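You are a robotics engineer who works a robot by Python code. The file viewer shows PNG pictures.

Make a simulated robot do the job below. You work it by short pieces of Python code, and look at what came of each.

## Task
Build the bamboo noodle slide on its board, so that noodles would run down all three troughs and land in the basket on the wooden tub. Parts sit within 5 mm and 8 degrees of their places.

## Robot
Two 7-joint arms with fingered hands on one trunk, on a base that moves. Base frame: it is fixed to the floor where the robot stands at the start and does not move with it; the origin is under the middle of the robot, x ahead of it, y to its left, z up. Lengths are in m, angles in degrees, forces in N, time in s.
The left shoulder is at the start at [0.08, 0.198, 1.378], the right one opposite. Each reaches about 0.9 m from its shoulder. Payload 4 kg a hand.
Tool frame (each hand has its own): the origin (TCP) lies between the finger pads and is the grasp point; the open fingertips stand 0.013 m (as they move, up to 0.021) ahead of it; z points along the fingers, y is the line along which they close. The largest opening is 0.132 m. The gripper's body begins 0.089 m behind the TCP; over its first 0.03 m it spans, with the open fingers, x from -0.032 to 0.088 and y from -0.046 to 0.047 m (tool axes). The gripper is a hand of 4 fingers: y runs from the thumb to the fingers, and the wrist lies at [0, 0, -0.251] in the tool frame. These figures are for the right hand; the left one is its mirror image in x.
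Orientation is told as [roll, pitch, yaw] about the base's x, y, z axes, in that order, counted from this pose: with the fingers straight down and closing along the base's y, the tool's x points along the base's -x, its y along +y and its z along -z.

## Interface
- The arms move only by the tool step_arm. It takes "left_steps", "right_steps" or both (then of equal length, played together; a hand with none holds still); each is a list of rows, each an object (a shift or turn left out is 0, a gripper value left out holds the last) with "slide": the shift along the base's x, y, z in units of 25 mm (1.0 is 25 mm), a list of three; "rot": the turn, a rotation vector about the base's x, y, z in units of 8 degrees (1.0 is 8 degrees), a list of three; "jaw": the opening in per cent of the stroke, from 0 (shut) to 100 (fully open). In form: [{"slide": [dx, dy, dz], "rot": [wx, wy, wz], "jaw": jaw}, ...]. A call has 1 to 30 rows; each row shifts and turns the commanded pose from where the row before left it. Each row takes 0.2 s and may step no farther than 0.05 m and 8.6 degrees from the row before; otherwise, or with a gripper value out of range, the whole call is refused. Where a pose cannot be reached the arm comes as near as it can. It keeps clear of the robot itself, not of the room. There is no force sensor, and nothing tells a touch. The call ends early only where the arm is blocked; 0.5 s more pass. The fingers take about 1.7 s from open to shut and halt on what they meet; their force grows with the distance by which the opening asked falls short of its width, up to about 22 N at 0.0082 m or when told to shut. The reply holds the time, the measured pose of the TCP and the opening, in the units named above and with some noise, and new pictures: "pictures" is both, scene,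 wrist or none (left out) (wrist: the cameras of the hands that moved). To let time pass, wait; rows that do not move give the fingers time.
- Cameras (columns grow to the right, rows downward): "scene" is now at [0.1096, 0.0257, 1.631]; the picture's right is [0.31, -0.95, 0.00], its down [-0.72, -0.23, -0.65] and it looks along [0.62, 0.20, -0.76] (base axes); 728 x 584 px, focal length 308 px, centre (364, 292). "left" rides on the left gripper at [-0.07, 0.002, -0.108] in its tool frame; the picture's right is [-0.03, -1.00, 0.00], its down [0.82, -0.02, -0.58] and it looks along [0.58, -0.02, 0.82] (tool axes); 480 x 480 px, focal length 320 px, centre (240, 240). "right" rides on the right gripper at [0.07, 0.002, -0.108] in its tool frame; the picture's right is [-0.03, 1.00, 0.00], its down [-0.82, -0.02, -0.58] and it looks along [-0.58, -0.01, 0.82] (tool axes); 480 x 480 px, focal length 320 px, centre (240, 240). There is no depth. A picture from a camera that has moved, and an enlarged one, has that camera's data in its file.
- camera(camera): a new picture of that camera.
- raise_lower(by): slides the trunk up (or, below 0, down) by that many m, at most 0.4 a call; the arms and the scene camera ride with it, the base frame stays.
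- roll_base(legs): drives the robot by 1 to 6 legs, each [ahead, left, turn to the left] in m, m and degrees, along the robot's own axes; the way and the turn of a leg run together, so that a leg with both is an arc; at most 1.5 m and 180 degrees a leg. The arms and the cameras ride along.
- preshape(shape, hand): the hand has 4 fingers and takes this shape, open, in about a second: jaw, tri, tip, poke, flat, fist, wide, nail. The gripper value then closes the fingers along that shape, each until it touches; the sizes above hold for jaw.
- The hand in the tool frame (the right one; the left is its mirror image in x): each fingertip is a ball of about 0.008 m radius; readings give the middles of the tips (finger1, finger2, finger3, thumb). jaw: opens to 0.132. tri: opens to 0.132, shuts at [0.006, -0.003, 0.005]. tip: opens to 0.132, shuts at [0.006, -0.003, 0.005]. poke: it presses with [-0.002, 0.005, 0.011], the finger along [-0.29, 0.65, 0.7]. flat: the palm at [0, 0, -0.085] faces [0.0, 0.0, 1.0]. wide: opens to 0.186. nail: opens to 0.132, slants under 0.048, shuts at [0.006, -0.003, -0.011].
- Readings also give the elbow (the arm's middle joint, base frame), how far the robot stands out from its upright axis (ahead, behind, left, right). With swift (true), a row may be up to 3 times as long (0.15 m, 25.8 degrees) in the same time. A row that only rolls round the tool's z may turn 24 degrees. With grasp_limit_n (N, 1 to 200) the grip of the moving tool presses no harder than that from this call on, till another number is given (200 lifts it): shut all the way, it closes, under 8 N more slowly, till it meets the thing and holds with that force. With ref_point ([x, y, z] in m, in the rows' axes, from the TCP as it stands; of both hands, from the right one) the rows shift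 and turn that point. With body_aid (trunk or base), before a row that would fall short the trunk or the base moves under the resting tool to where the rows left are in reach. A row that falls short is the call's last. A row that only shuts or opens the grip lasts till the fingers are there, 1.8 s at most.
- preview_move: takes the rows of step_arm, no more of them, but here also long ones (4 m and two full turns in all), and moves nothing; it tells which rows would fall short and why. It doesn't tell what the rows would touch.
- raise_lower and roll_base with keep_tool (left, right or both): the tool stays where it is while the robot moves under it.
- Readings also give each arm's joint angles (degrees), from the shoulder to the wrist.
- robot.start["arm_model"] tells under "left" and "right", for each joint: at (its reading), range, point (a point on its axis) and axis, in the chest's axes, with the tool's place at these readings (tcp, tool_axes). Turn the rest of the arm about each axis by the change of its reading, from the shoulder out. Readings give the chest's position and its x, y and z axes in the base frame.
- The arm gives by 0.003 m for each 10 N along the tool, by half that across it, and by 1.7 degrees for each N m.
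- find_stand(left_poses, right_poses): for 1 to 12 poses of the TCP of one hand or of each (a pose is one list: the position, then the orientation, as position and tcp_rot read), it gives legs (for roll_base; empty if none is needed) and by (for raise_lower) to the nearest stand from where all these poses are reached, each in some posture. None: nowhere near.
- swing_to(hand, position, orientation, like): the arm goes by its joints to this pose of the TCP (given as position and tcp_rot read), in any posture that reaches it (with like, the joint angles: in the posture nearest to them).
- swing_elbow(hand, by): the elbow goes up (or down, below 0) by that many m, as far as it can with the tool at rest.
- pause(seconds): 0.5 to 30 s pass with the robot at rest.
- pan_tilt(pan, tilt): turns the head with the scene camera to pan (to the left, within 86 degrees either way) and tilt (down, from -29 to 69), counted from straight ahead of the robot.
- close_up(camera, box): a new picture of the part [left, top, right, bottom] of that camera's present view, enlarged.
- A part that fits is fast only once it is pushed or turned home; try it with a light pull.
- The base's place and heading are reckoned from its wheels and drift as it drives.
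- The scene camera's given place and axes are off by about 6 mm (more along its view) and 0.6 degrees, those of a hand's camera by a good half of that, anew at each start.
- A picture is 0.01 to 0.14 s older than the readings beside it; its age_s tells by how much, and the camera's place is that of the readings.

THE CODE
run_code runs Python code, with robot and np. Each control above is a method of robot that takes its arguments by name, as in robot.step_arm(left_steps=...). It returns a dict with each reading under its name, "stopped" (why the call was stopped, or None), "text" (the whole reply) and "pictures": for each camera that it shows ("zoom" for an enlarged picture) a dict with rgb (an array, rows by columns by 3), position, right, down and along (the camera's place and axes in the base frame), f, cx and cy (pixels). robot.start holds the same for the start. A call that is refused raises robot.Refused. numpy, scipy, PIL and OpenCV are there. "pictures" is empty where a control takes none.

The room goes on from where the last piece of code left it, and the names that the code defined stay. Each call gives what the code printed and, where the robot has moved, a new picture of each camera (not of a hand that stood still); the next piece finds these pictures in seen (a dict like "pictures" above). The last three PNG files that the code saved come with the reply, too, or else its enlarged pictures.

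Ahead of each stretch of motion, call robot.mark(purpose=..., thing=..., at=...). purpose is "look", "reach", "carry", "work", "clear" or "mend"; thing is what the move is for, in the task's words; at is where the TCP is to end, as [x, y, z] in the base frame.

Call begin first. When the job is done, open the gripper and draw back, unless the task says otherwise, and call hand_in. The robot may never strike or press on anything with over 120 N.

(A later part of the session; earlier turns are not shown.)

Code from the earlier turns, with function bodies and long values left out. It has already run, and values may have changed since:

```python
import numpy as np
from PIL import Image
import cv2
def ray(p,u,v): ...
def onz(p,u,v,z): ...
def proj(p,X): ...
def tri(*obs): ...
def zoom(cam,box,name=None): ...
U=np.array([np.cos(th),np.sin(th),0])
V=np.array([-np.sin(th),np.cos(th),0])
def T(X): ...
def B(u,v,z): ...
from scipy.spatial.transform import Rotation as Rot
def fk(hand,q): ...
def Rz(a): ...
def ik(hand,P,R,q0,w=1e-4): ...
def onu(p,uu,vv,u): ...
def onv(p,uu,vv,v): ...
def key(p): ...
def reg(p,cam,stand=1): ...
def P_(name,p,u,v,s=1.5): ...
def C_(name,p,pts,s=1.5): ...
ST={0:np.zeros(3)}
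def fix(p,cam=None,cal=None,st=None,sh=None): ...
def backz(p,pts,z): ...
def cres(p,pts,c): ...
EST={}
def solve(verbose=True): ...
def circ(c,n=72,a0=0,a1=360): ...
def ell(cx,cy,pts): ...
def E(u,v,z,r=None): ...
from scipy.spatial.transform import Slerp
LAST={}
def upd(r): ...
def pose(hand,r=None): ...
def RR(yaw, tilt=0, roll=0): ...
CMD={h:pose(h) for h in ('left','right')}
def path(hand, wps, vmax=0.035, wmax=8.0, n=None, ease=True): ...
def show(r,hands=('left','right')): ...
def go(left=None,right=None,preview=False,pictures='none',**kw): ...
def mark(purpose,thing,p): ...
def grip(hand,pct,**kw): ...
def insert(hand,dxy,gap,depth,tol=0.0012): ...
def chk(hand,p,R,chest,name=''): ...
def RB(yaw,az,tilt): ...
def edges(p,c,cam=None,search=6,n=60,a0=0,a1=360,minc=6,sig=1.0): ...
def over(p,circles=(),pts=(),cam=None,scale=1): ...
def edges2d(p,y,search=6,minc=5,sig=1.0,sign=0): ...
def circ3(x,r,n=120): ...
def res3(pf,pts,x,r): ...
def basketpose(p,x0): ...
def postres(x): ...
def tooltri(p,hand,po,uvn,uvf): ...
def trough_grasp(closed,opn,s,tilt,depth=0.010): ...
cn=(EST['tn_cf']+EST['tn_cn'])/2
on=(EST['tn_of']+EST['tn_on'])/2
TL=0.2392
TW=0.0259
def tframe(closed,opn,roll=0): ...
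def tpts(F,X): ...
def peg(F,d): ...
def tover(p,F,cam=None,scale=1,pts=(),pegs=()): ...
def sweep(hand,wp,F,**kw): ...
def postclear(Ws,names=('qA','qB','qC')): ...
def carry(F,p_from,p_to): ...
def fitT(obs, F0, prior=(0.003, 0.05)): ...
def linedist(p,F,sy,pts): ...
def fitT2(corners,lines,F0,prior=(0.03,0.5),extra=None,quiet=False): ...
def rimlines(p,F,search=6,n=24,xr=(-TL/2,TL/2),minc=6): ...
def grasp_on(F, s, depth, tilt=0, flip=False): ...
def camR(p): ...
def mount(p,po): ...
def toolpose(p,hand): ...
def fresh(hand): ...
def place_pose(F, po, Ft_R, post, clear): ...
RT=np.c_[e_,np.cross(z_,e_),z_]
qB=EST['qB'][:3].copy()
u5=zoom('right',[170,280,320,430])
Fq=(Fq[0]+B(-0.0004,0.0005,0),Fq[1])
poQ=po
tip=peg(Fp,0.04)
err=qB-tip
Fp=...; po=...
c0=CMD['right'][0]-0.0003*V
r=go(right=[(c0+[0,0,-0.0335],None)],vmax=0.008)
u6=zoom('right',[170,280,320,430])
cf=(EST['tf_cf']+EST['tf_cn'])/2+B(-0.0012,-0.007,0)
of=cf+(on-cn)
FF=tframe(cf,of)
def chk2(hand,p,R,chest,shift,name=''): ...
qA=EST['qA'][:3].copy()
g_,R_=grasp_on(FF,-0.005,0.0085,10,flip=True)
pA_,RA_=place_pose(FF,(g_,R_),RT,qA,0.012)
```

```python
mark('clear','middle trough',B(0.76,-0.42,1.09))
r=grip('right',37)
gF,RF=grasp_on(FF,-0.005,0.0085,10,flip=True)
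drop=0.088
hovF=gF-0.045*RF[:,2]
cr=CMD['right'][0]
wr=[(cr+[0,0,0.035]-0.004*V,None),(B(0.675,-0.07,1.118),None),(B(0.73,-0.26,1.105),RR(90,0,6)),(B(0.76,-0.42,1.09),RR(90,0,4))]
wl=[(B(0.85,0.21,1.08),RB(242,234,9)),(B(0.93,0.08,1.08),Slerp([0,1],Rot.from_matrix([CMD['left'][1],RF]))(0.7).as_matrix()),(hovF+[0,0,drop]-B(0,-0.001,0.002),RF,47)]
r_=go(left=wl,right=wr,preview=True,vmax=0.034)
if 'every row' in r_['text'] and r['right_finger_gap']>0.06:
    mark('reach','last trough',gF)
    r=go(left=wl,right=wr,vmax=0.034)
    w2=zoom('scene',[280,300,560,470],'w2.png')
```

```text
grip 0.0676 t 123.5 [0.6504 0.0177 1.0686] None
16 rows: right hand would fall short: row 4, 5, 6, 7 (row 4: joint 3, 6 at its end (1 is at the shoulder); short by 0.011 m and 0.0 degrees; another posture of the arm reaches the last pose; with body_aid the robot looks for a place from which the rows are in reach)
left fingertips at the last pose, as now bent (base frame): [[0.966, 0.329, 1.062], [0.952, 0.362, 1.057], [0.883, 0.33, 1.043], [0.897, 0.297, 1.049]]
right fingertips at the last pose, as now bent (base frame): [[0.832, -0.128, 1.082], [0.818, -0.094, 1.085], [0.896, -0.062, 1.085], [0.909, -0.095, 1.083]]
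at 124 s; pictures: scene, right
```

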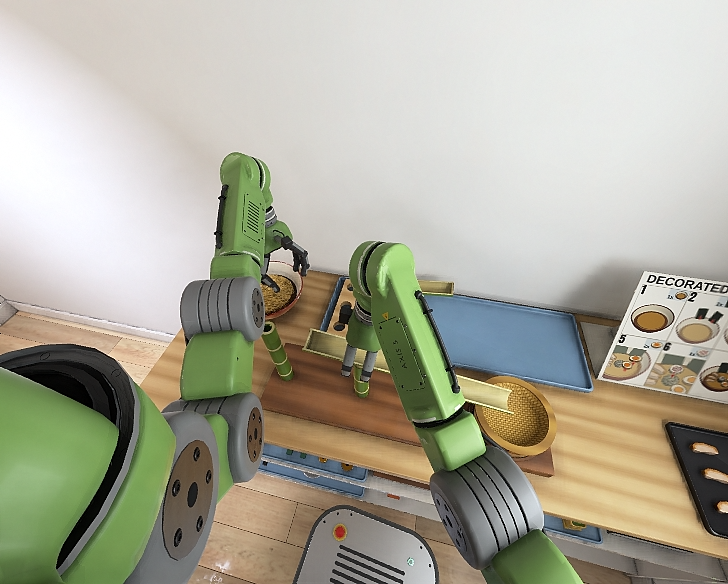

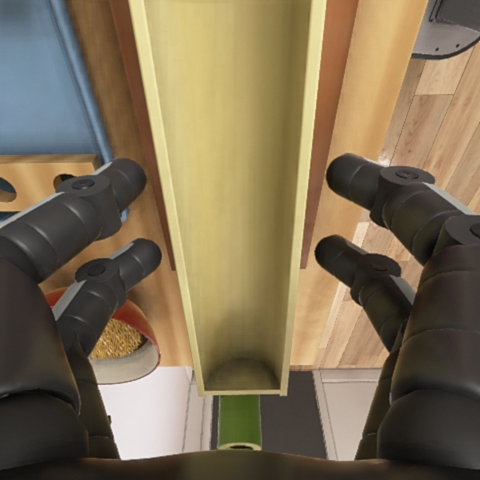

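```python
wr=[(cr+[0,0,0.035]-0.004*V,None),(B(0.70,-0.02,1.116),RR(90,4,8)),(B(0.77,-0.22,1.105),RR(90,5,6)),(B(0.78,-0.42,1.09),RR(90,4,4))]
r_=go(left=wl,right=wr,preview=True,vmax=0.034)
if 'every row' in r_['text']:
    mark('reach','last trough',gF)
    r=go(left=wl,right=wr,vmax=0.034)
    w2=zoom('scene',[280,300,560,470],'w2.png')
```

```text
16 rows: every row is in reach
left fingertips at the last pose, as now bent (base frame): [[0.966, 0.329, 1.062], [0.952, 0.362, 1.057], [0.883, 0.33, 1.043], [0.897, 0.297, 1.049]]
right fingertips at the last pose, as now bent (base frame): [[0.85, -0.119, 1.08], [0.837, -0.086, 1.082], [0.914, -0.054, 1.088], [0.928, -0.087, 1.085]]
left uvz [ 0.9802 -0.0508  1.0567] err mm [ 1.2 -1.1  0.4] deg [-0.1 -0.1  0. ] gap 0.0616 q [-6.7, 58.3, 8.3, 39.6, 148.4, 115.3, 156.1] elbow [0.63 0.05 1.25]
right uvz [ 0.7799 -0.423   1.09  ] err mm [-0.1 -3.   0. ] deg [-0.  -0.   0.2] gap 0.0677 q [14.0, 10.1, 79.7, 25.1, 126.4, 146.7, -76.1] elbow [ 0.48 -0.34  1.25]
t 127.9 chest [0.25, 0.0211, 1.375] stopped None
at 128 s; pictures: scene, right, left, w2.png
```

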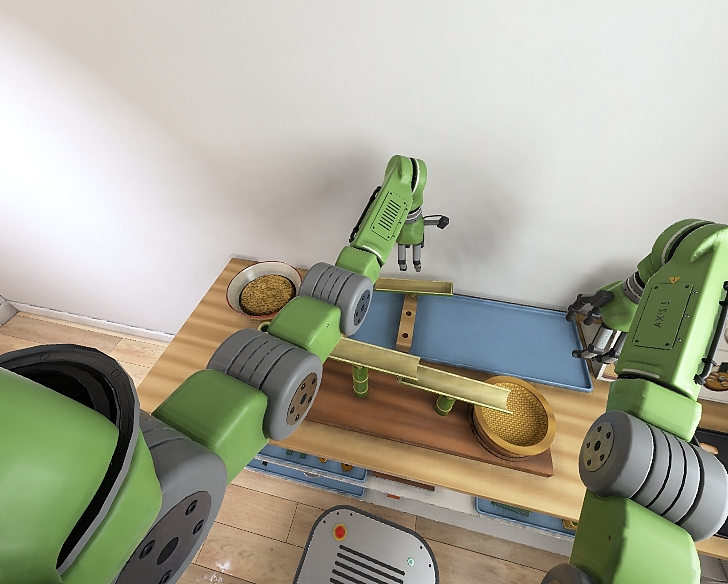

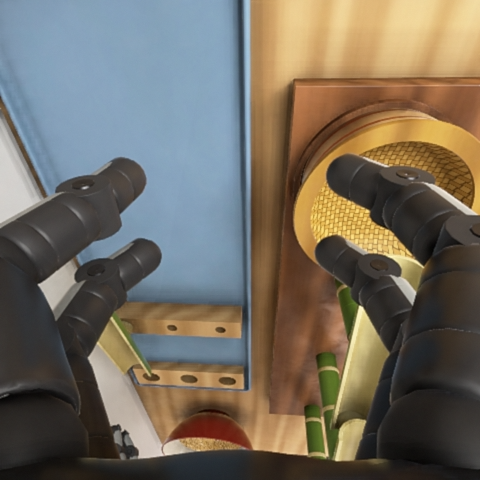

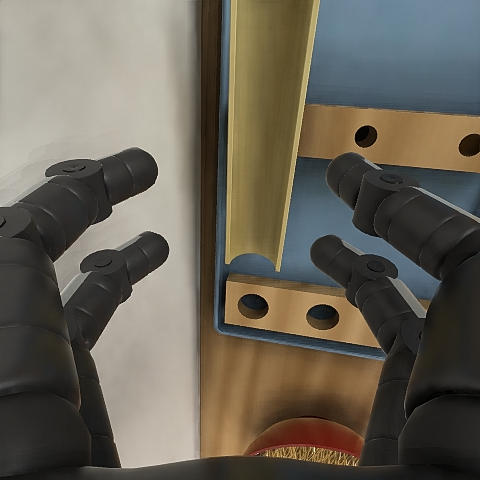

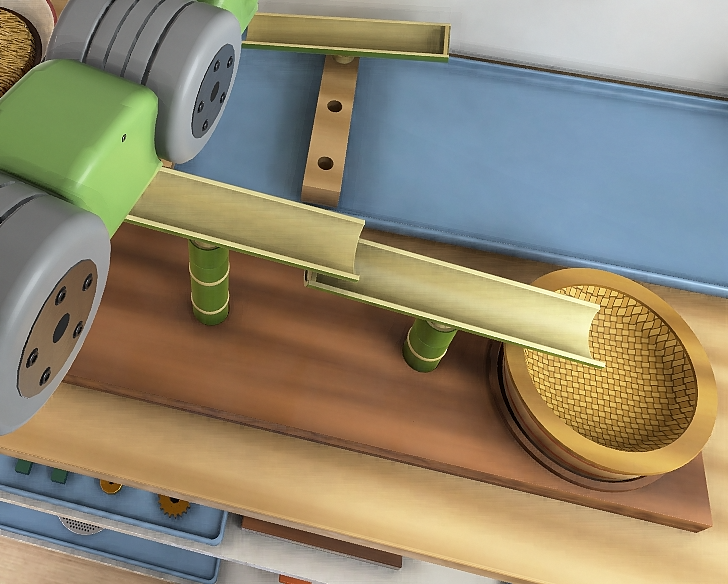

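```python
x1=zoom('left',[195,190,315,310]);reg(x1,'left');L23=seen['left'];reg(L23,'left');x2=zoom('scene',[365,262,465,312]);reg(x2,'scene')
drop2=0.078
r=upd(robot.raise_lower(by=-drop2))
for h in CMD: CMD[h]=(CMD[h][0]+[0,0,-drop2],CMD[h][1])
show(r)
L24,po=fresh('left');x3=zoom('left',[180,250,320,390])
Image.fromarray(np.hstack([x1['rgb'],x3['rgb'],tover(L24,FF)])).save('o1.png');Image.fromarray(x2['rgb']).save('o2.png')
```

```text
left uvz [ 0.9789 -0.0501  0.9787] err mm [-0.1 -0.4  0.4] deg [-0.1 -0.2  0. ] gap 0.0616 q [-6.7, 58.2, 8.1, 39.9, 148.3, 115.5, 156.0] elbow [0.64 0.05 1.18]
right uvz [ 0.7804 -0.4233  1.0123] err mm [ 0.4 -3.3  0.3] deg [-0.  -0.   0.2] gap 0.0677 q [14.0, 10.1, 79.5, 25.5, 126.2, 146.9, -76.3] elbow [ 0.48 -0.35  1.17]
t 129.4 chest [0.2485, 0.0205, 1.2992] stopped None
at 129 s; pictures: scene, right, left, o1.png, o2.png
```

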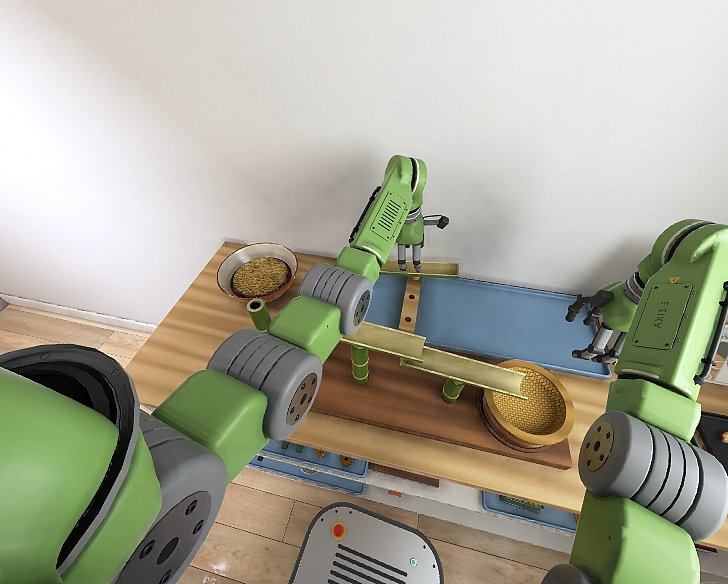

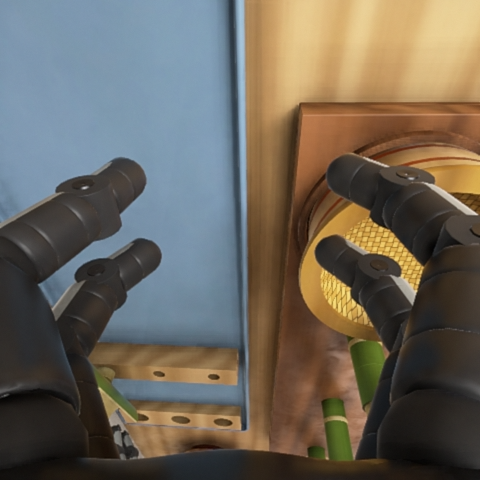

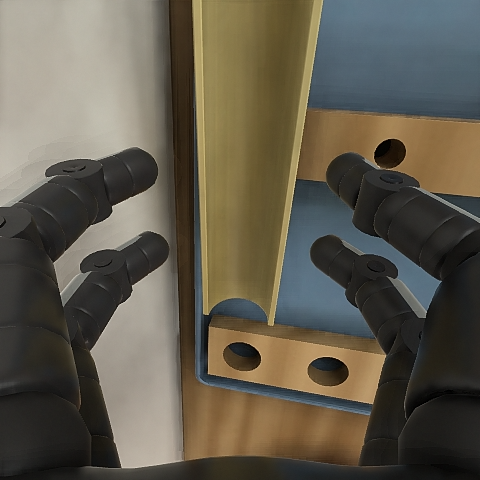

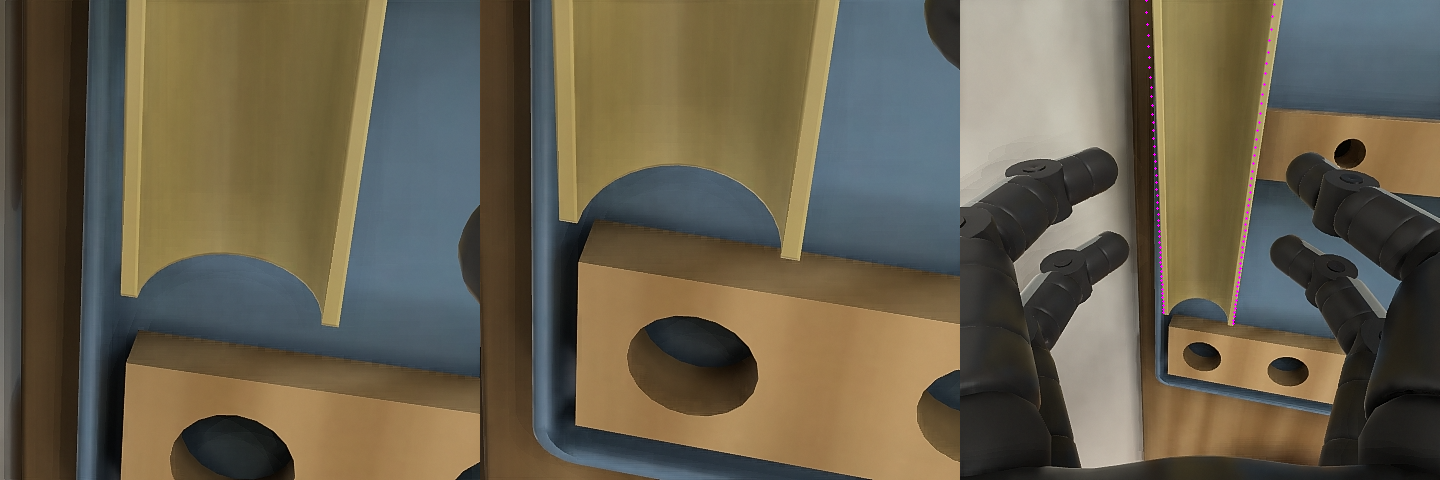

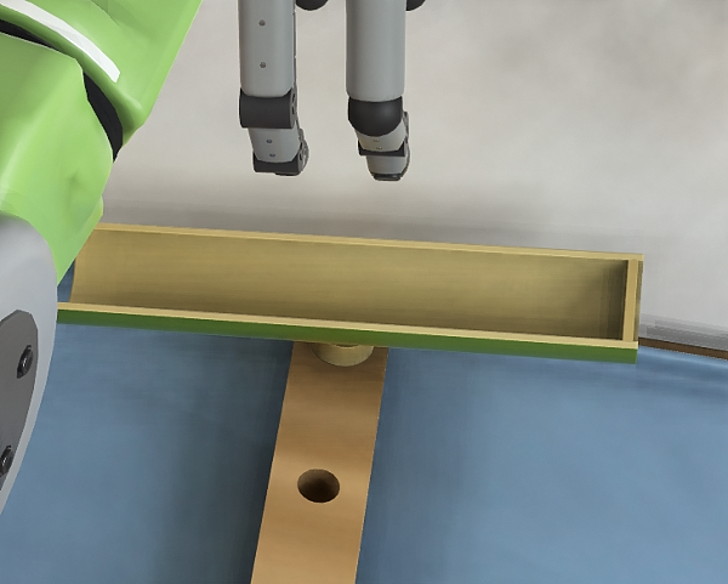

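```python
FF2=fitT2([(x1,(-1,1),121,295,2.5),(x1,(-1,-1),339,327,2.5),(x3,(-1,1),559-480,220,2.5),(x3,(-1,-1),800-480,261,2.5),(x2,(1,1),644,254,2),(x2,(1,-1),638,349,2)],
  [(L24,1,[(192,0)],1),(L24,-1,[(323,0)],1),(L23,1,[(230,0)],1),(L23,-1,[(320,0)],1),(x2,1,[(100,223)],2),(x2,-1,[(60,310)],2)],FF,prior=(0.002,0.012))
gF,RF=grasp_on(FF2,-0.005,0.0078,10,flip=True);print(T(gF))
wp=[(gF-B(0.0002,-0.001,0.0008),RF,45)]
r_=go(left=wp,preview=True,vmax=0.014)
if 'every row' in r_['text']:
    r=go(left=wp,vmax=0.014)
    L25,po=fresh('left')
    for P,R in (pose('left'),po):
        tips=P+np.array(r['left_fingertips'])@R.T;print(((tips-FF2[0])@FF2[1]).round(4))
    Image.fromarray(tover(L25,FF2,scale=2)).save('o1.png')
```

```text
collar [ 0.9848 -0.0661  0.8953] tip [ 0.9849 -0.0662  0.8668] heading 179.8 slope 9.1 peg lean [ 0.1 -0.1] res [ 1.1  0.7  0.8  0.7 -0.2 -0.4 -1.1 -0.6  0.2  0.3  0.1  0.3 -1.1 -1.1
  1.2  1.   0.2 -0. ] sd [0.2 0.4 0.5] [0.3 0.5 0.1]
[ 0.9853 -0.0575  0.9289]
5 rows: every row is in reach
left fingertips at the last pose, as now bent (base frame): [[0.975, 0.324, 0.934], [0.962, 0.357, 0.928], [0.892, 0.326, 0.914], [0.905, 0.293, 0.92]]
left uvz [ 0.9868 -0.0599  0.9284] err mm [ 1.7 -3.4  0.3] deg [-0.1  0.2  0.3] gap 0.0603 q [-7.2, 63.8, -0.8, 32.8, 155.4, 101.2, 161.9] elbow [0.64 0.05 1.18]
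t 131.0 chest [0.2485, 0.0203, 1.2992] stopped None
[[ 0.0148  0.0404 -0.0013]
 [-0.0215  0.0407 -0.002 ]
 [-0.0195 -0.0345 -0.0155]
 [ 0.0158 -0.034  -0.0149]]
[[ 0.0137  0.0414 -0.0006]
 [-0.0226  0.0417 -0.0013]
 [-0.0205 -0.0335 -0.0146]
 [ 0.0148 -0.0331 -0.0141]]
at 131 s; pictures: scene, left, o1.png
```

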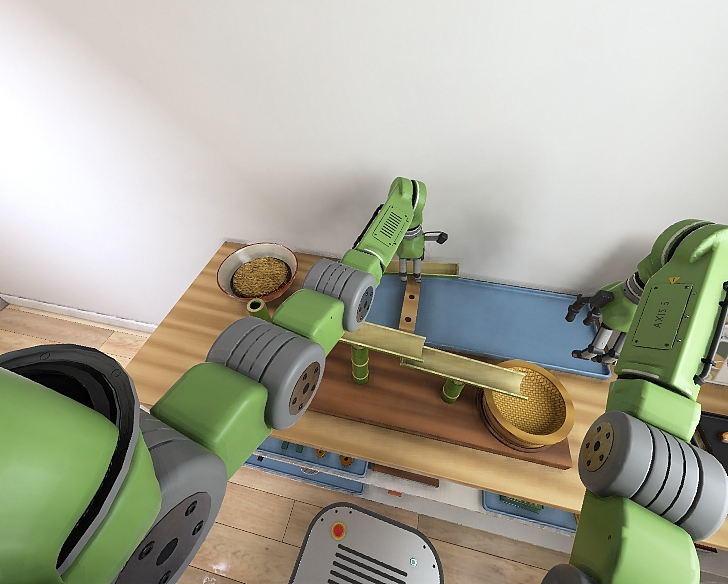

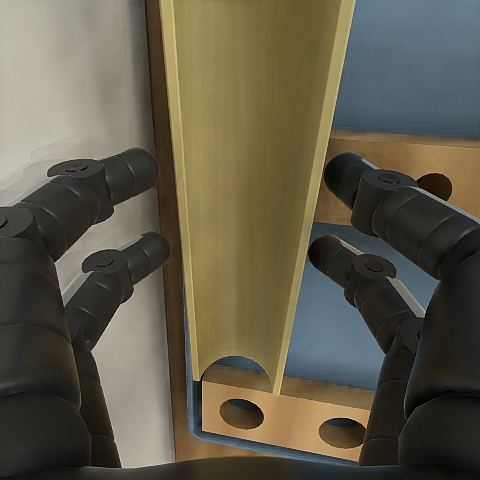

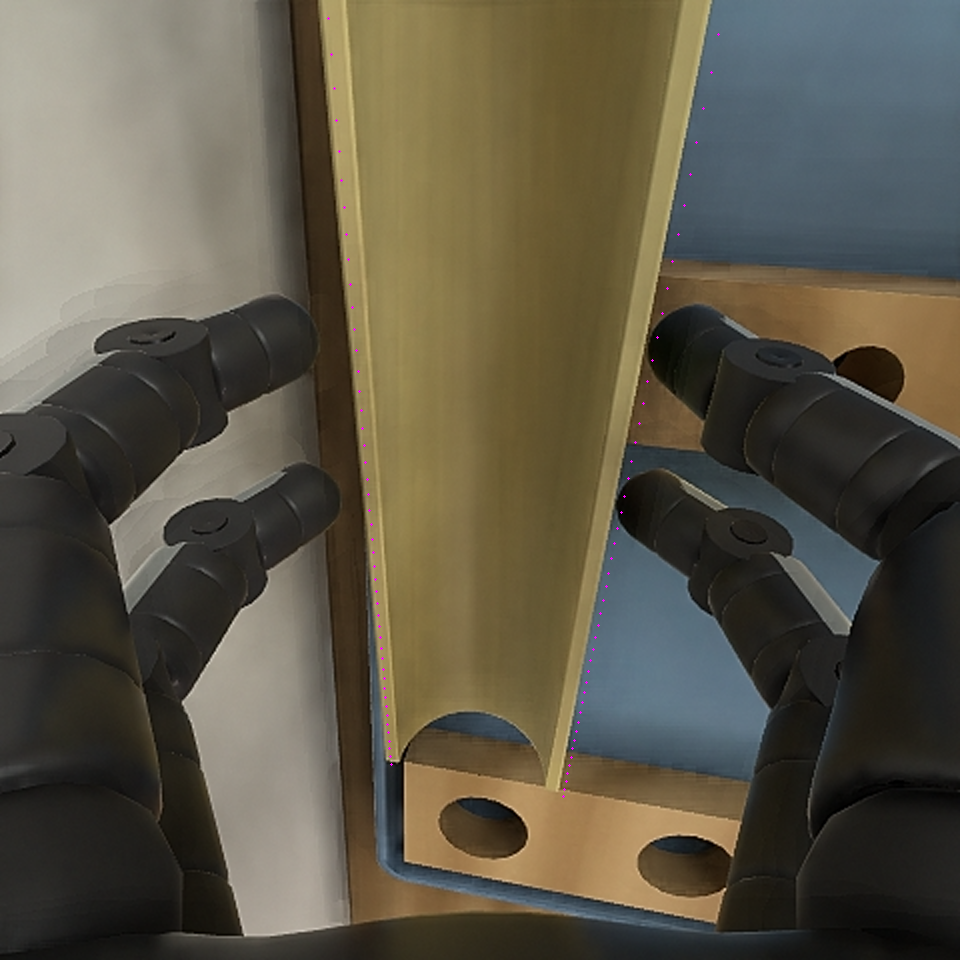

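```python
def intool(F,po): return po[1].T@(F[0]-po[0]),po[1].T@F[1]
F3=fitT2([(L25,(-1,1),386/2,761/2,0.7),(L25,(-1,-1),560/2,791/2,0.7)],[(L25,1,np.array([(319,0),(355,400)])/2,0.7),(L25,-1,np.array([(712,0),(633,400)])/2,0.7)],FF2,prior=(0.003,0.006))
P,R=po;tips=P+np.array(r['left_fingertips'])@R.T;tf=(tips-F3[0])@F3[1];print(tf.round(4));o_,A_=intool(F3,po);print('origin in tool',o_)
```

```text
collar [ 0.9865 -0.067   0.8944] tip [ 0.9866 -0.067   0.8659] heading 179.8 slope 8.9 peg lean [0.2 0.1] res [ 0.8 -0.6 -1.   0.5 -0.1 -0.2 -0.3  0.9] sd [0.4 1.1 0.5] [0.3 0.3 0.1]
[[ 0.0129  0.0399  0.0004]
 [-0.0234  0.0402 -0.0004]
 [-0.0213 -0.0351 -0.0135]
 [ 0.014  -0.0347 -0.0129]]
origin in tool [-0.0046 -0.0012 -0.002 ]
at 131 s; pictures: none, as the robot has not moved
```

```python
r=go(left=[(CMD['left'][0]+B(-0.0009,0,-0.0015),None,42)],n=1)
y1=zoom('left',[160,270,320,430])
r=grip('left',32.8,grasp_limit_n=14);print(r['left_fingertips'])
L26,po=fresh('left');y2=zoom('left',[160,270,320,430]);poseF=pose('left')
Image.fromarray(np.hstack([y1['rgb'],y2['rgb']])).save('o1.png');y3=zoom('scene',[375,240,465,300],'o2.png')
```

```text
left uvz [ 0.9857 -0.0567  0.9284] err mm [ 1.5 -0.1  1.8] deg [-0.1  0.2 -0.1] gap 0.056 q [-7.1, 62.7, 0.0, 33.9, 155.0, 102.2, 160.9] elbow [0.64 0.05 1.18]
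t 132.3 chest [0.2485, 0.0204, 1.2992] stopped None
grip 0.0467 t 133.6 [ 0.9853 -0.0567  0.9291] None
[[-0.0175, 0.0306, 0.0049], [0.018, 0.0302, 0.0052], [0.0192, -0.0309, 0.005], [-0.018, -0.0311, 0.0051]]
at 134 s; pictures: scene, left, o1.png, o2.png
```

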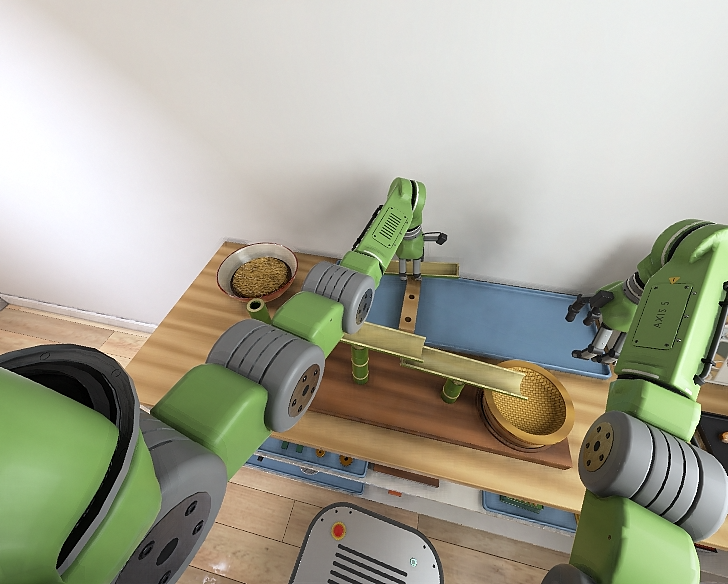

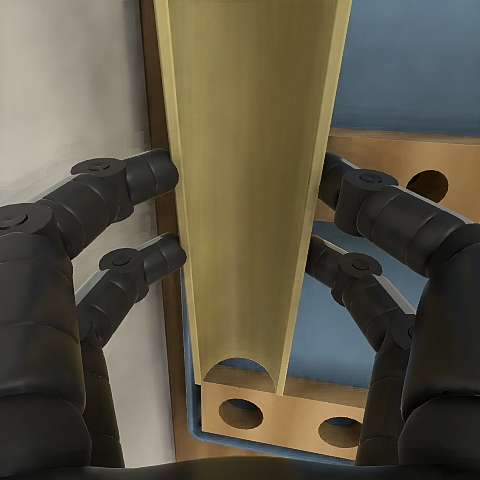

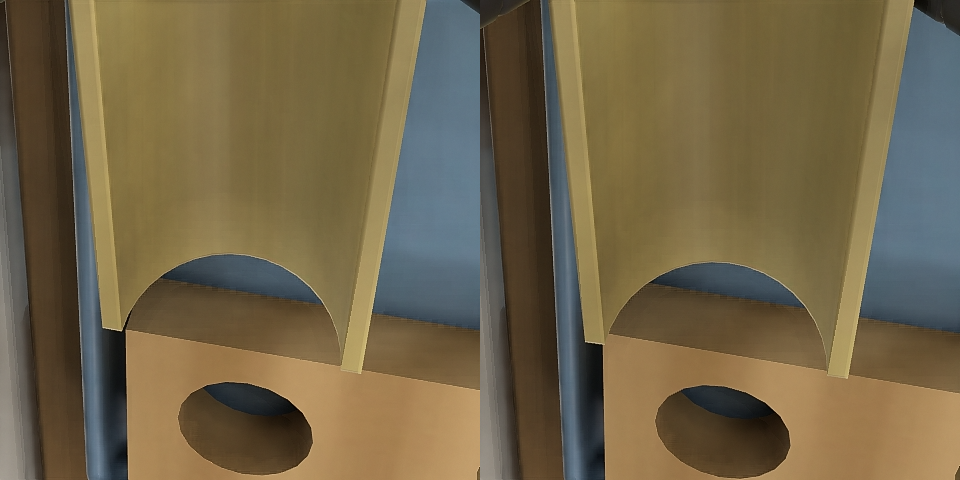

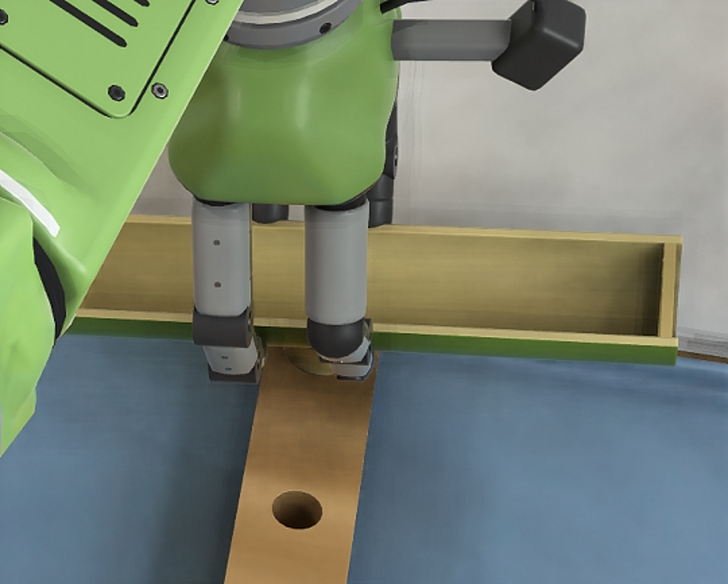

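```python
mark('carry','top trough',pA_-[0,0,0.04])
c0=CMD['left'][0]
r=go(left=[(c0+[0,0,0.03],None),(c0+[0,0,0.05]-0.004*U,None)],vmax=0.014);print(r['left_fingertips'])
L27,po=fresh('left');y4=zoom('left',[160,270,320,430])
Image.fromarray(np.hstack([y2['rgb'],y4['rgb']])).save('o1.png');y5=zoom('scene',[375,230,465,300],'o2.png');reg(y5,'scene')
```

```text
left uvz [ 0.9802 -0.0567  0.9784] err mm [-0.  -0.2  1.8] deg [-0.1  0.3 -0.1] gap 0.0466 q [-7.2, 59.6, 7.1, 38.6, 149.0, 114.3, 156.0] elbow [0.64 0.05 1.18]
t 135.2 chest [0.2486, 0.0204, 1.2992] stopped None
[[-0.0175, 0.0306, 0.0049], [0.018, 0.0302, 0.0052], [0.0192, -0.0309, 0.005], [-0.018, -0.0311, 0.0051]]
at 135 s; pictures: scene, left, o1.png, o2.png
```

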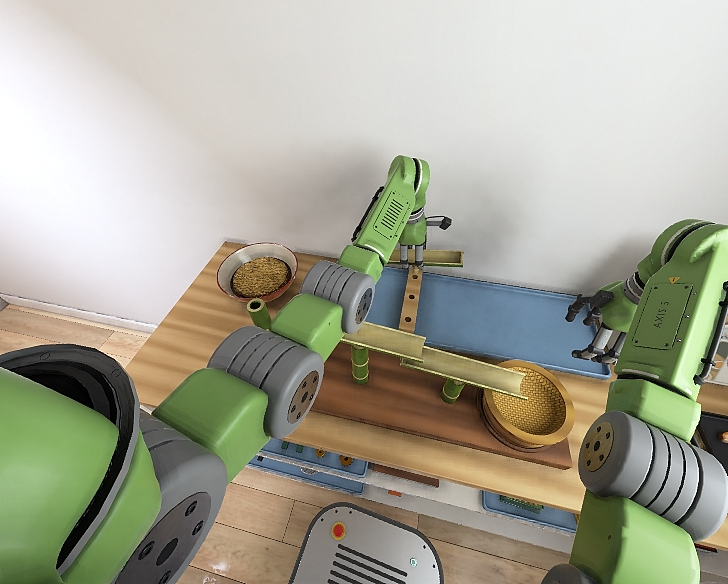

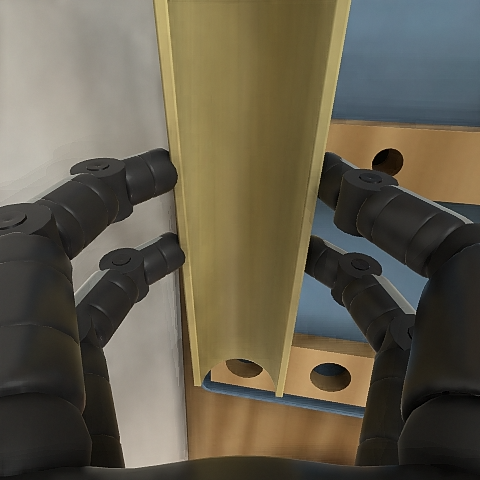

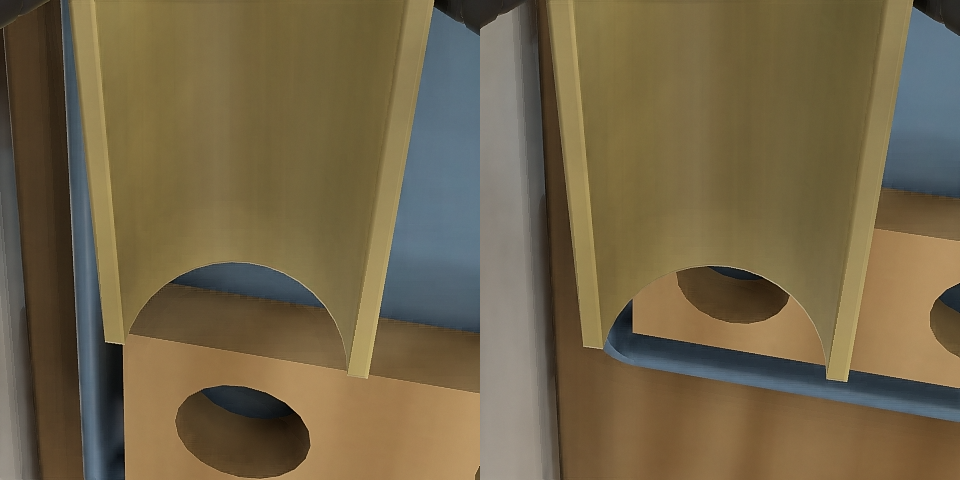

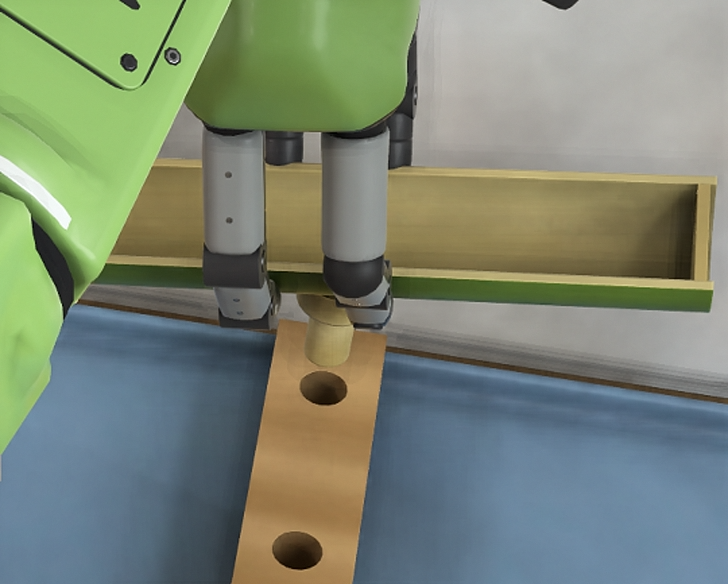

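```python
Fg=carry(F3,toolpose(L25,'left'),po)
Fg=fitT2([(y4,(-1,1),584-480,348,2),(y4,(-1,-1),848-480,382,2),(y5,(1,1),717,177,2.5),(y5,(1,-1),714,290,2.5)],[(L27,1,[(153,0)],0.7),(L27,-1,[(352,0)],0.7),(y5,1,[(155,159)],2.5),(y5,-1,[(105,265)],2.5)],Fg,prior=(0.004,0.05))
poG=po;print(intool(Fg,po))
a=tover(y5,Fg,pegs=(0.04,))
for q in proj(fix(y5),circ(np.r_[peg(Fg,0.0385),0.0078],30)): cv2.circle(a,(int(q[0]),int(q[1])),1,(255,0,0),-1)
Image.fromarray(a).save('o2.png')
up=LAST['trunk travel left (down, up)'][1];by=up-0.002
r=upd(robot.raise_lower(by=by));b0=np.array(r['robot x, y, heading'])
r=upd(robot.roll_base(legs=[[-0.165,0,0]]));b1=np.array(r['robot x, y, heading']);print(by,b0,b1)
for h in CMD: CMD[h]=(CMD[h][0]+np.r_[b1[:2]-b0[:2],by],CMD[h][1])
show(r)
y6=zoom('left',[160,270,320,430]);Image.fromarray(np.hstack([y4['rgb'],y6['rgb']])).save('o1.png')
```

```text
collar [ 0.9798 -0.066   0.9448] tip [ 0.981  -0.066   0.9163] heading -179.8 slope 8.9 peg lean [2.5 0.1] res [ 0.5 -0.1 -0.9  0.6  0.5  0.5  0.2  0.8 -0.8  0.4  1.2  1. ] sd [0.2 0.5 0.3] [0.3 0.5 0.1]
(array([-0.004 , -0.0009, -0.0038]), array([[-0.9999,  0.0087, -0.0051],
       [ 0.008 ,  0.9922,  0.1244],
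       [ 0.0061,  0.1243, -0.9922]]))
0.131 [ 0.2475  0.0219 17.7   ] [ 0.0878 -0.0305 17.9   ]
left uvz [ 0.8099 -0.04    1.1101] err mm [-2.7  3.5  2.5] deg [0.  0.1 0.1] gap 0.0466 q [-7.2, 59.4, 7.7, 38.3, 148.9, 114.6, 155.9] elbow [0.47 0.07 1.31]
right uvz [ 0.6112 -0.406   1.1432] err mm [-1.2  1.   0.2] deg [ 0.  -0.2  0.5] gap 0.0677 q [14.1, 10.0, 80.0, 24.9, 126.3, 146.9, -76.3] elbow [ 0.31 -0.33  1.3 ]
t 139.5 chest [0.0861, -0.0324, 1.4274] stopped None
at 139 s; pictures: scene, right, left, o2.png, o1.png
```

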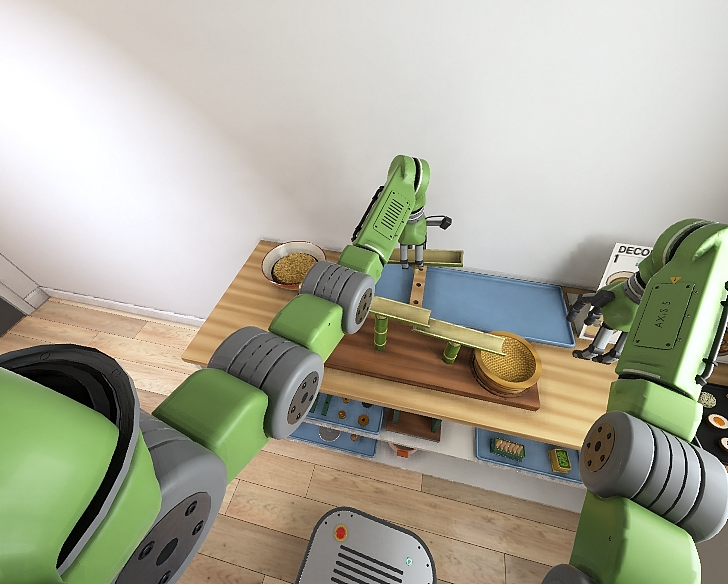

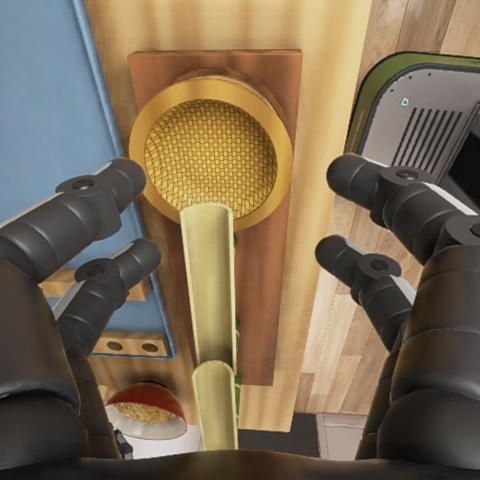

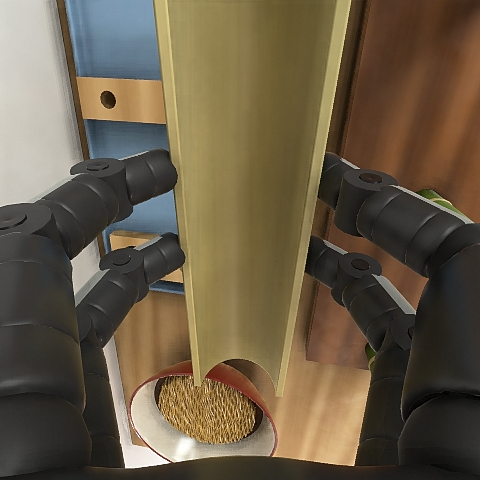

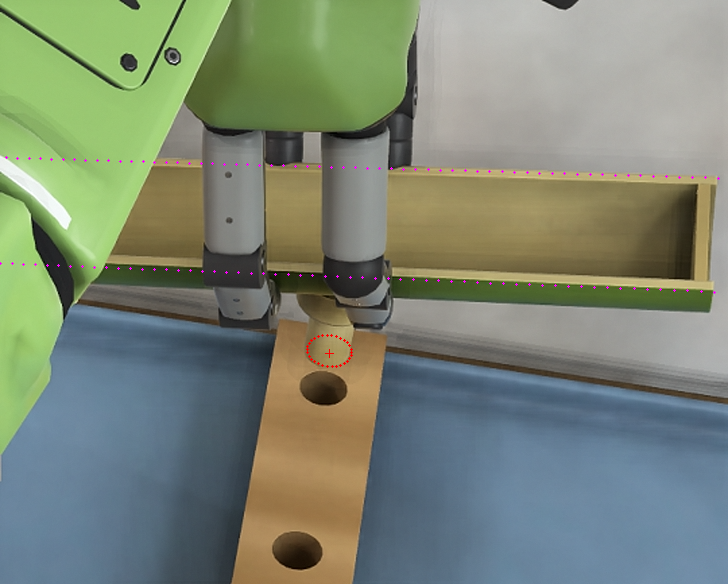

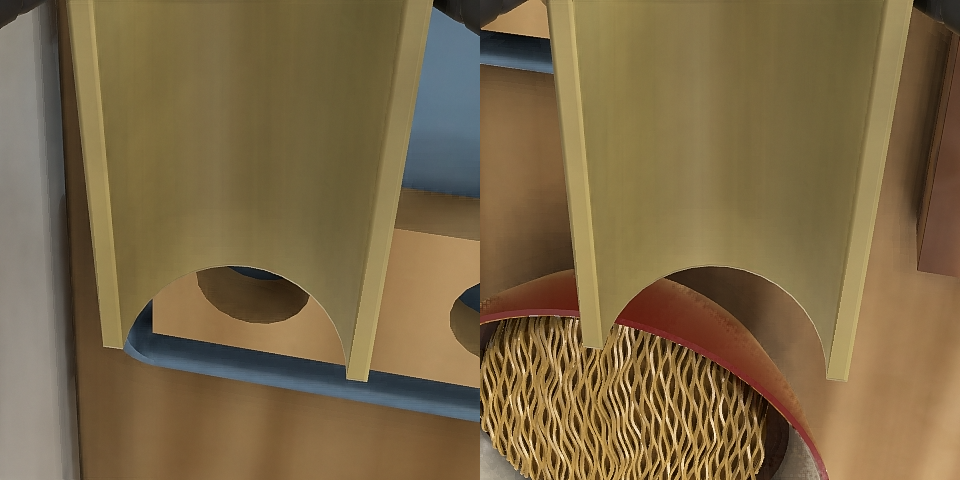

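```python
for h in CMD:
    p_,R_=pose(h);CMD[h]=(p_-(B(0,-0.0005,0.002) if h=='left' else 0),R_)
R30=seen['right'];S30=seen['scene'];L30=seen['left']
for p,c in ((R30,'right'),(S30,'scene'),(L30,'left')): reg(p,c,2)
aa=zoom('right',[115,30,315,230]);ab=zoom('right',[190,320,290,420]);ac=zoom('left',[280,300,400,420]);ad=zoom('scene',[350,295,560,420],'o2.png')
Image.fromarray(np.hstack([aa['rgb'],ab['rgb'],ac['rgb']])).save('o1.png')
for n in ('bd_br','bd_fr','bd_fl','bd_bl'): print(n,[proj(fix(p),EST[n]).round(1) for p in (aa,ab,ac,ad)])
```

```text
bd_br [array([29.3, 64. ]), array([ -301.4, -1264.1]), array([  886.5, -3985.4]), array([632.2, 259.9])]
bd_fr [array([454.7,  61.9]), array([  549.4, -1268.2]), array([ 2858.6, -4456.7]), array([660.6, 466.4])]
bd_fl [array([378.4, 857.6]), array([396.9, 323.2]), array([644.2, 326.6]), array([-196.2,  284.4])]
bd_bl [array([197. , 847.3]), array([ 34. , 302.5]), array([103.7, 239.1]), array([-126.7,  120.1])]
at 139 s; pictures: o2.png, o1.png
```

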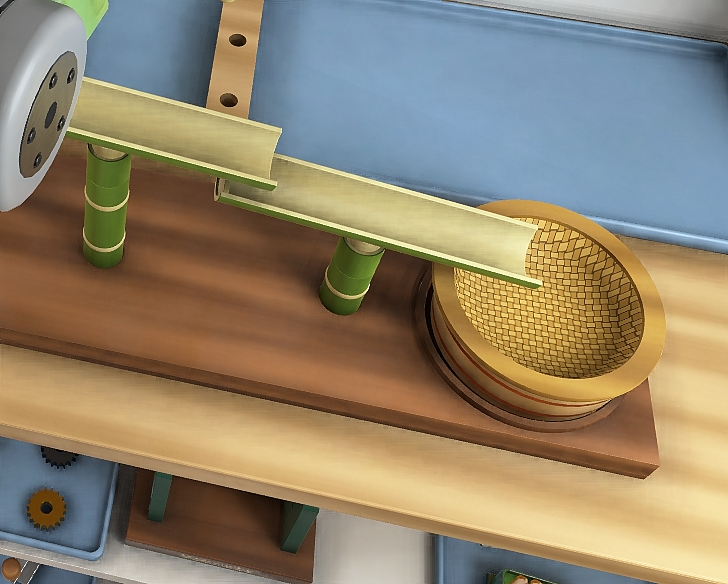

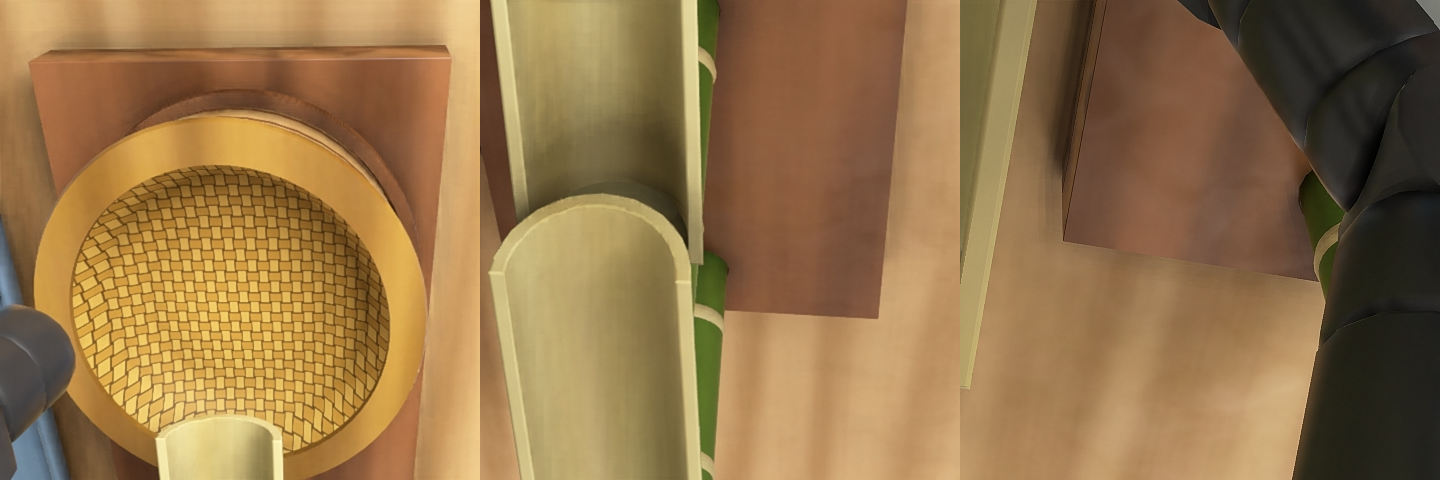

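```python
ST[2]=np.zeros(3)
P_('bd_br',aa,30,61,1.5);P_('bd_fr',aa,451,59,1.5);P_('bd_fl',ab,399,319,2.5);P_('bd_bl',ac,104,241,2);P_('bd_fr',ad,660,465,1.5)
C_('bask2',aa,[(34,283),(60,195),(130,137),(225,116),(320,137),(395,205),(428,300),(410,385),(350,455),(90,415)],1.5)
solve(['qA','bask2','ring','tub3'])
def to2(X):  # fitted world -> present odometry frame
    y=ST[2];return Rot.from_rotvec([0,0,-y[2]]).as_matrix()@(np.array(X)-np.r_[y[:2],0])
def from2(po):
    y=ST[2];Q=Rot.from_rotvec([0,0,y[2]]).as_matrix();return Q@po[0]+np.r_[y[:2],0],Q@po[1]
qA=EST['qA'][:3].copy();print('post A in present frame',T(to2(qA)))
po=pose('left');Fh=carry(Fg,poG,po)
pA_,RA_=place_pose(Fh,po,RT,to2(qA),0.013);print(T(pA_),T(RA_[:,2]))
c0,Rc=CMD['left'];Rend=Rz(180)@RA_;sl=Slerp([0,1],Rot.from_matrix([Rc,Rend]))
def Rm(a): return Rz(-180*a)@sl(a).as_matrix()
wp=[(B(0.79,0.01,1.16),Rm(0.18)),(B(0.75,0.10,1.19),Rm(0.5)),(B(0.69,0.18,1.192),Rm(0.85)),(pA_-B(0,-0.0005,0.002),RA_)]
Ws=sweep('left',wp,Fh,vmax=0.024);postclear(Ws)
FBt=(np.r_[qB[:2],qB[2]+0.0007+0.0372]-0.004*V,RT)
rimB=tpts(FBt,np.array([[x_,y_,0] for x_ in np.linspace(-TL/2,TL/2,30) for y_ in (-TW,0,TW)]))
print('to trough B',min(np.linalg.norm(W[:,None]-rimB[None],axis=2).min() for W in Ws))
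r_=go(left=wp,preview=True,vmax=0.024)
```

```text
pt prk_fr ('scene', 1) [-6.   1.1]
  cir h1 ('scene', 1) 2.9
  cir tub3 ('right', 1) 2.1
  cir tub3 ('right', 1) 1.9
  cir bask2 ('right', 2) 2.2
cost 165.8 stand {0: array([ 0.0013, -0.0005,  0.0007]), 2: array([ 0.0003,  0.0006, -0.0006])}
scene [ 0.9 -2.1  0.1] [-0.16 -0.16 -0.1 ]
left [0.4 1.9 2.8] [-0.   -0.1  -0.09]
right [0.1 1.  0.2] [-0.04  0.47 -0.24]
bask2 [ 0.6566 -0.3291  0.9403] [0.0854] sd [0.6 0.6 1.7 0.2]
qA [0.6504 0.218  1.097 ] [0.0169] sd [1.  1.1 1.6 0.1]
ring [ 0.654  -0.3289  0.8894] [0.0785] sd [0.7 0.7 1.6 0.3]
tub3 [ 0.6543 -0.3301  0.9355] [0.0802] sd [0.6 0.6 1.6 0.2]
post A in present frame [0.6497 0.218  1.097 ]
[0.6484 0.2106 1.172 ] [-0.1256  0.1603 -0.979 ]
qA min clearance 0.007 at row 23 of 24
qB min clearance 0.115 at row 23 of 24
qC min clearance 0.185 at row 0 of 24
to trough B 0.043132631956525586
24 rows: every row is in reach
left fingertips at the last pose, as now bent (base frame): [[0.485, 0.45, 1.172], [0.499, 0.417, 1.166], [0.554, 0.441, 1.159], [0.54, 0.474, 1.164]]
at 139 s; pictures: scene
```

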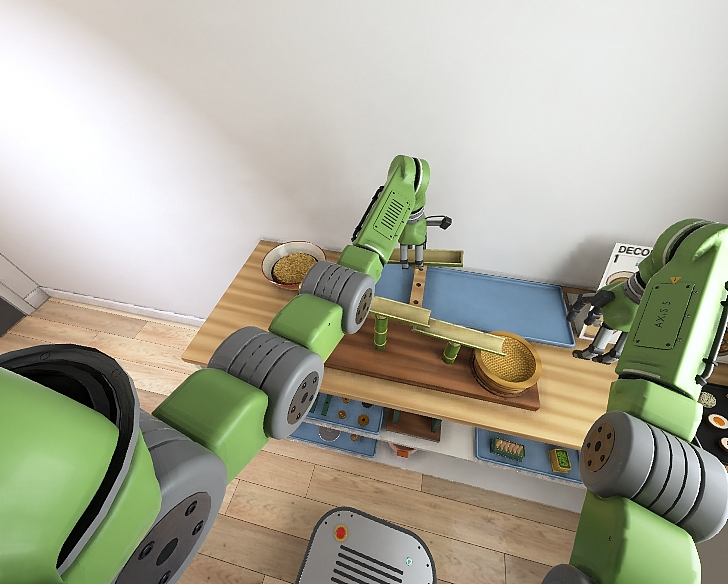

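```python
mark('carry','top trough',pA_-[0,0,0.042])
r=go(left=wp,vmax=0.024);print(r['left_fingertips'])
L31=robot.camera(camera='left')['pictures']['left'];reg(L31,'left',2);y7=zoom('left',[160,270,320,430])
S31=robot.camera(camera='scene')['pictures']['scene'];reg(S31,'scene',2)
c=proj(fix(S31),qA);print(c)
y8=zoom('scene',[c[0]-45,c[1]-55,c[0]+75,c[1]+40])
Fp=carry(Fg,poG,from2(pose('left')));print('pred',T(peg(Fp,0.04)),'post',T(qA))
Image.fromarray(np.hstack([y6['rgb'],tover(y7,Fp)])).save('o1.png');Image.fromarray(tover(y8,Fp,pegs=(0.04,))).save('o2.png')
```

```text
left uvz [0.6503 0.2112 1.1698] err mm [ 1.9  0.1 -0.2] deg [ 0.1 -0.   0.3] gap 0.0461 q [9.4, 24.3, 83.3, 2.2, 102.2, 155.8, -74.9] elbow [0.38 0.15 1.35]
t 145.3 chest [0.0881, -0.0302, 1.4161] stopped None
[[-0.0175, 0.0306, 0.0049], [0.018, 0.0302, 0.0052], [0.0192, -0.0309, 0.005], [-0.019, -0.03, 0.0046]]
[304.7692 283.7913]
pred [0.6523 0.2188 1.1085] post [0.6504 0.218  1.097 ]
at 145 s; pictures: scene, left, o1.png, o2.png
```

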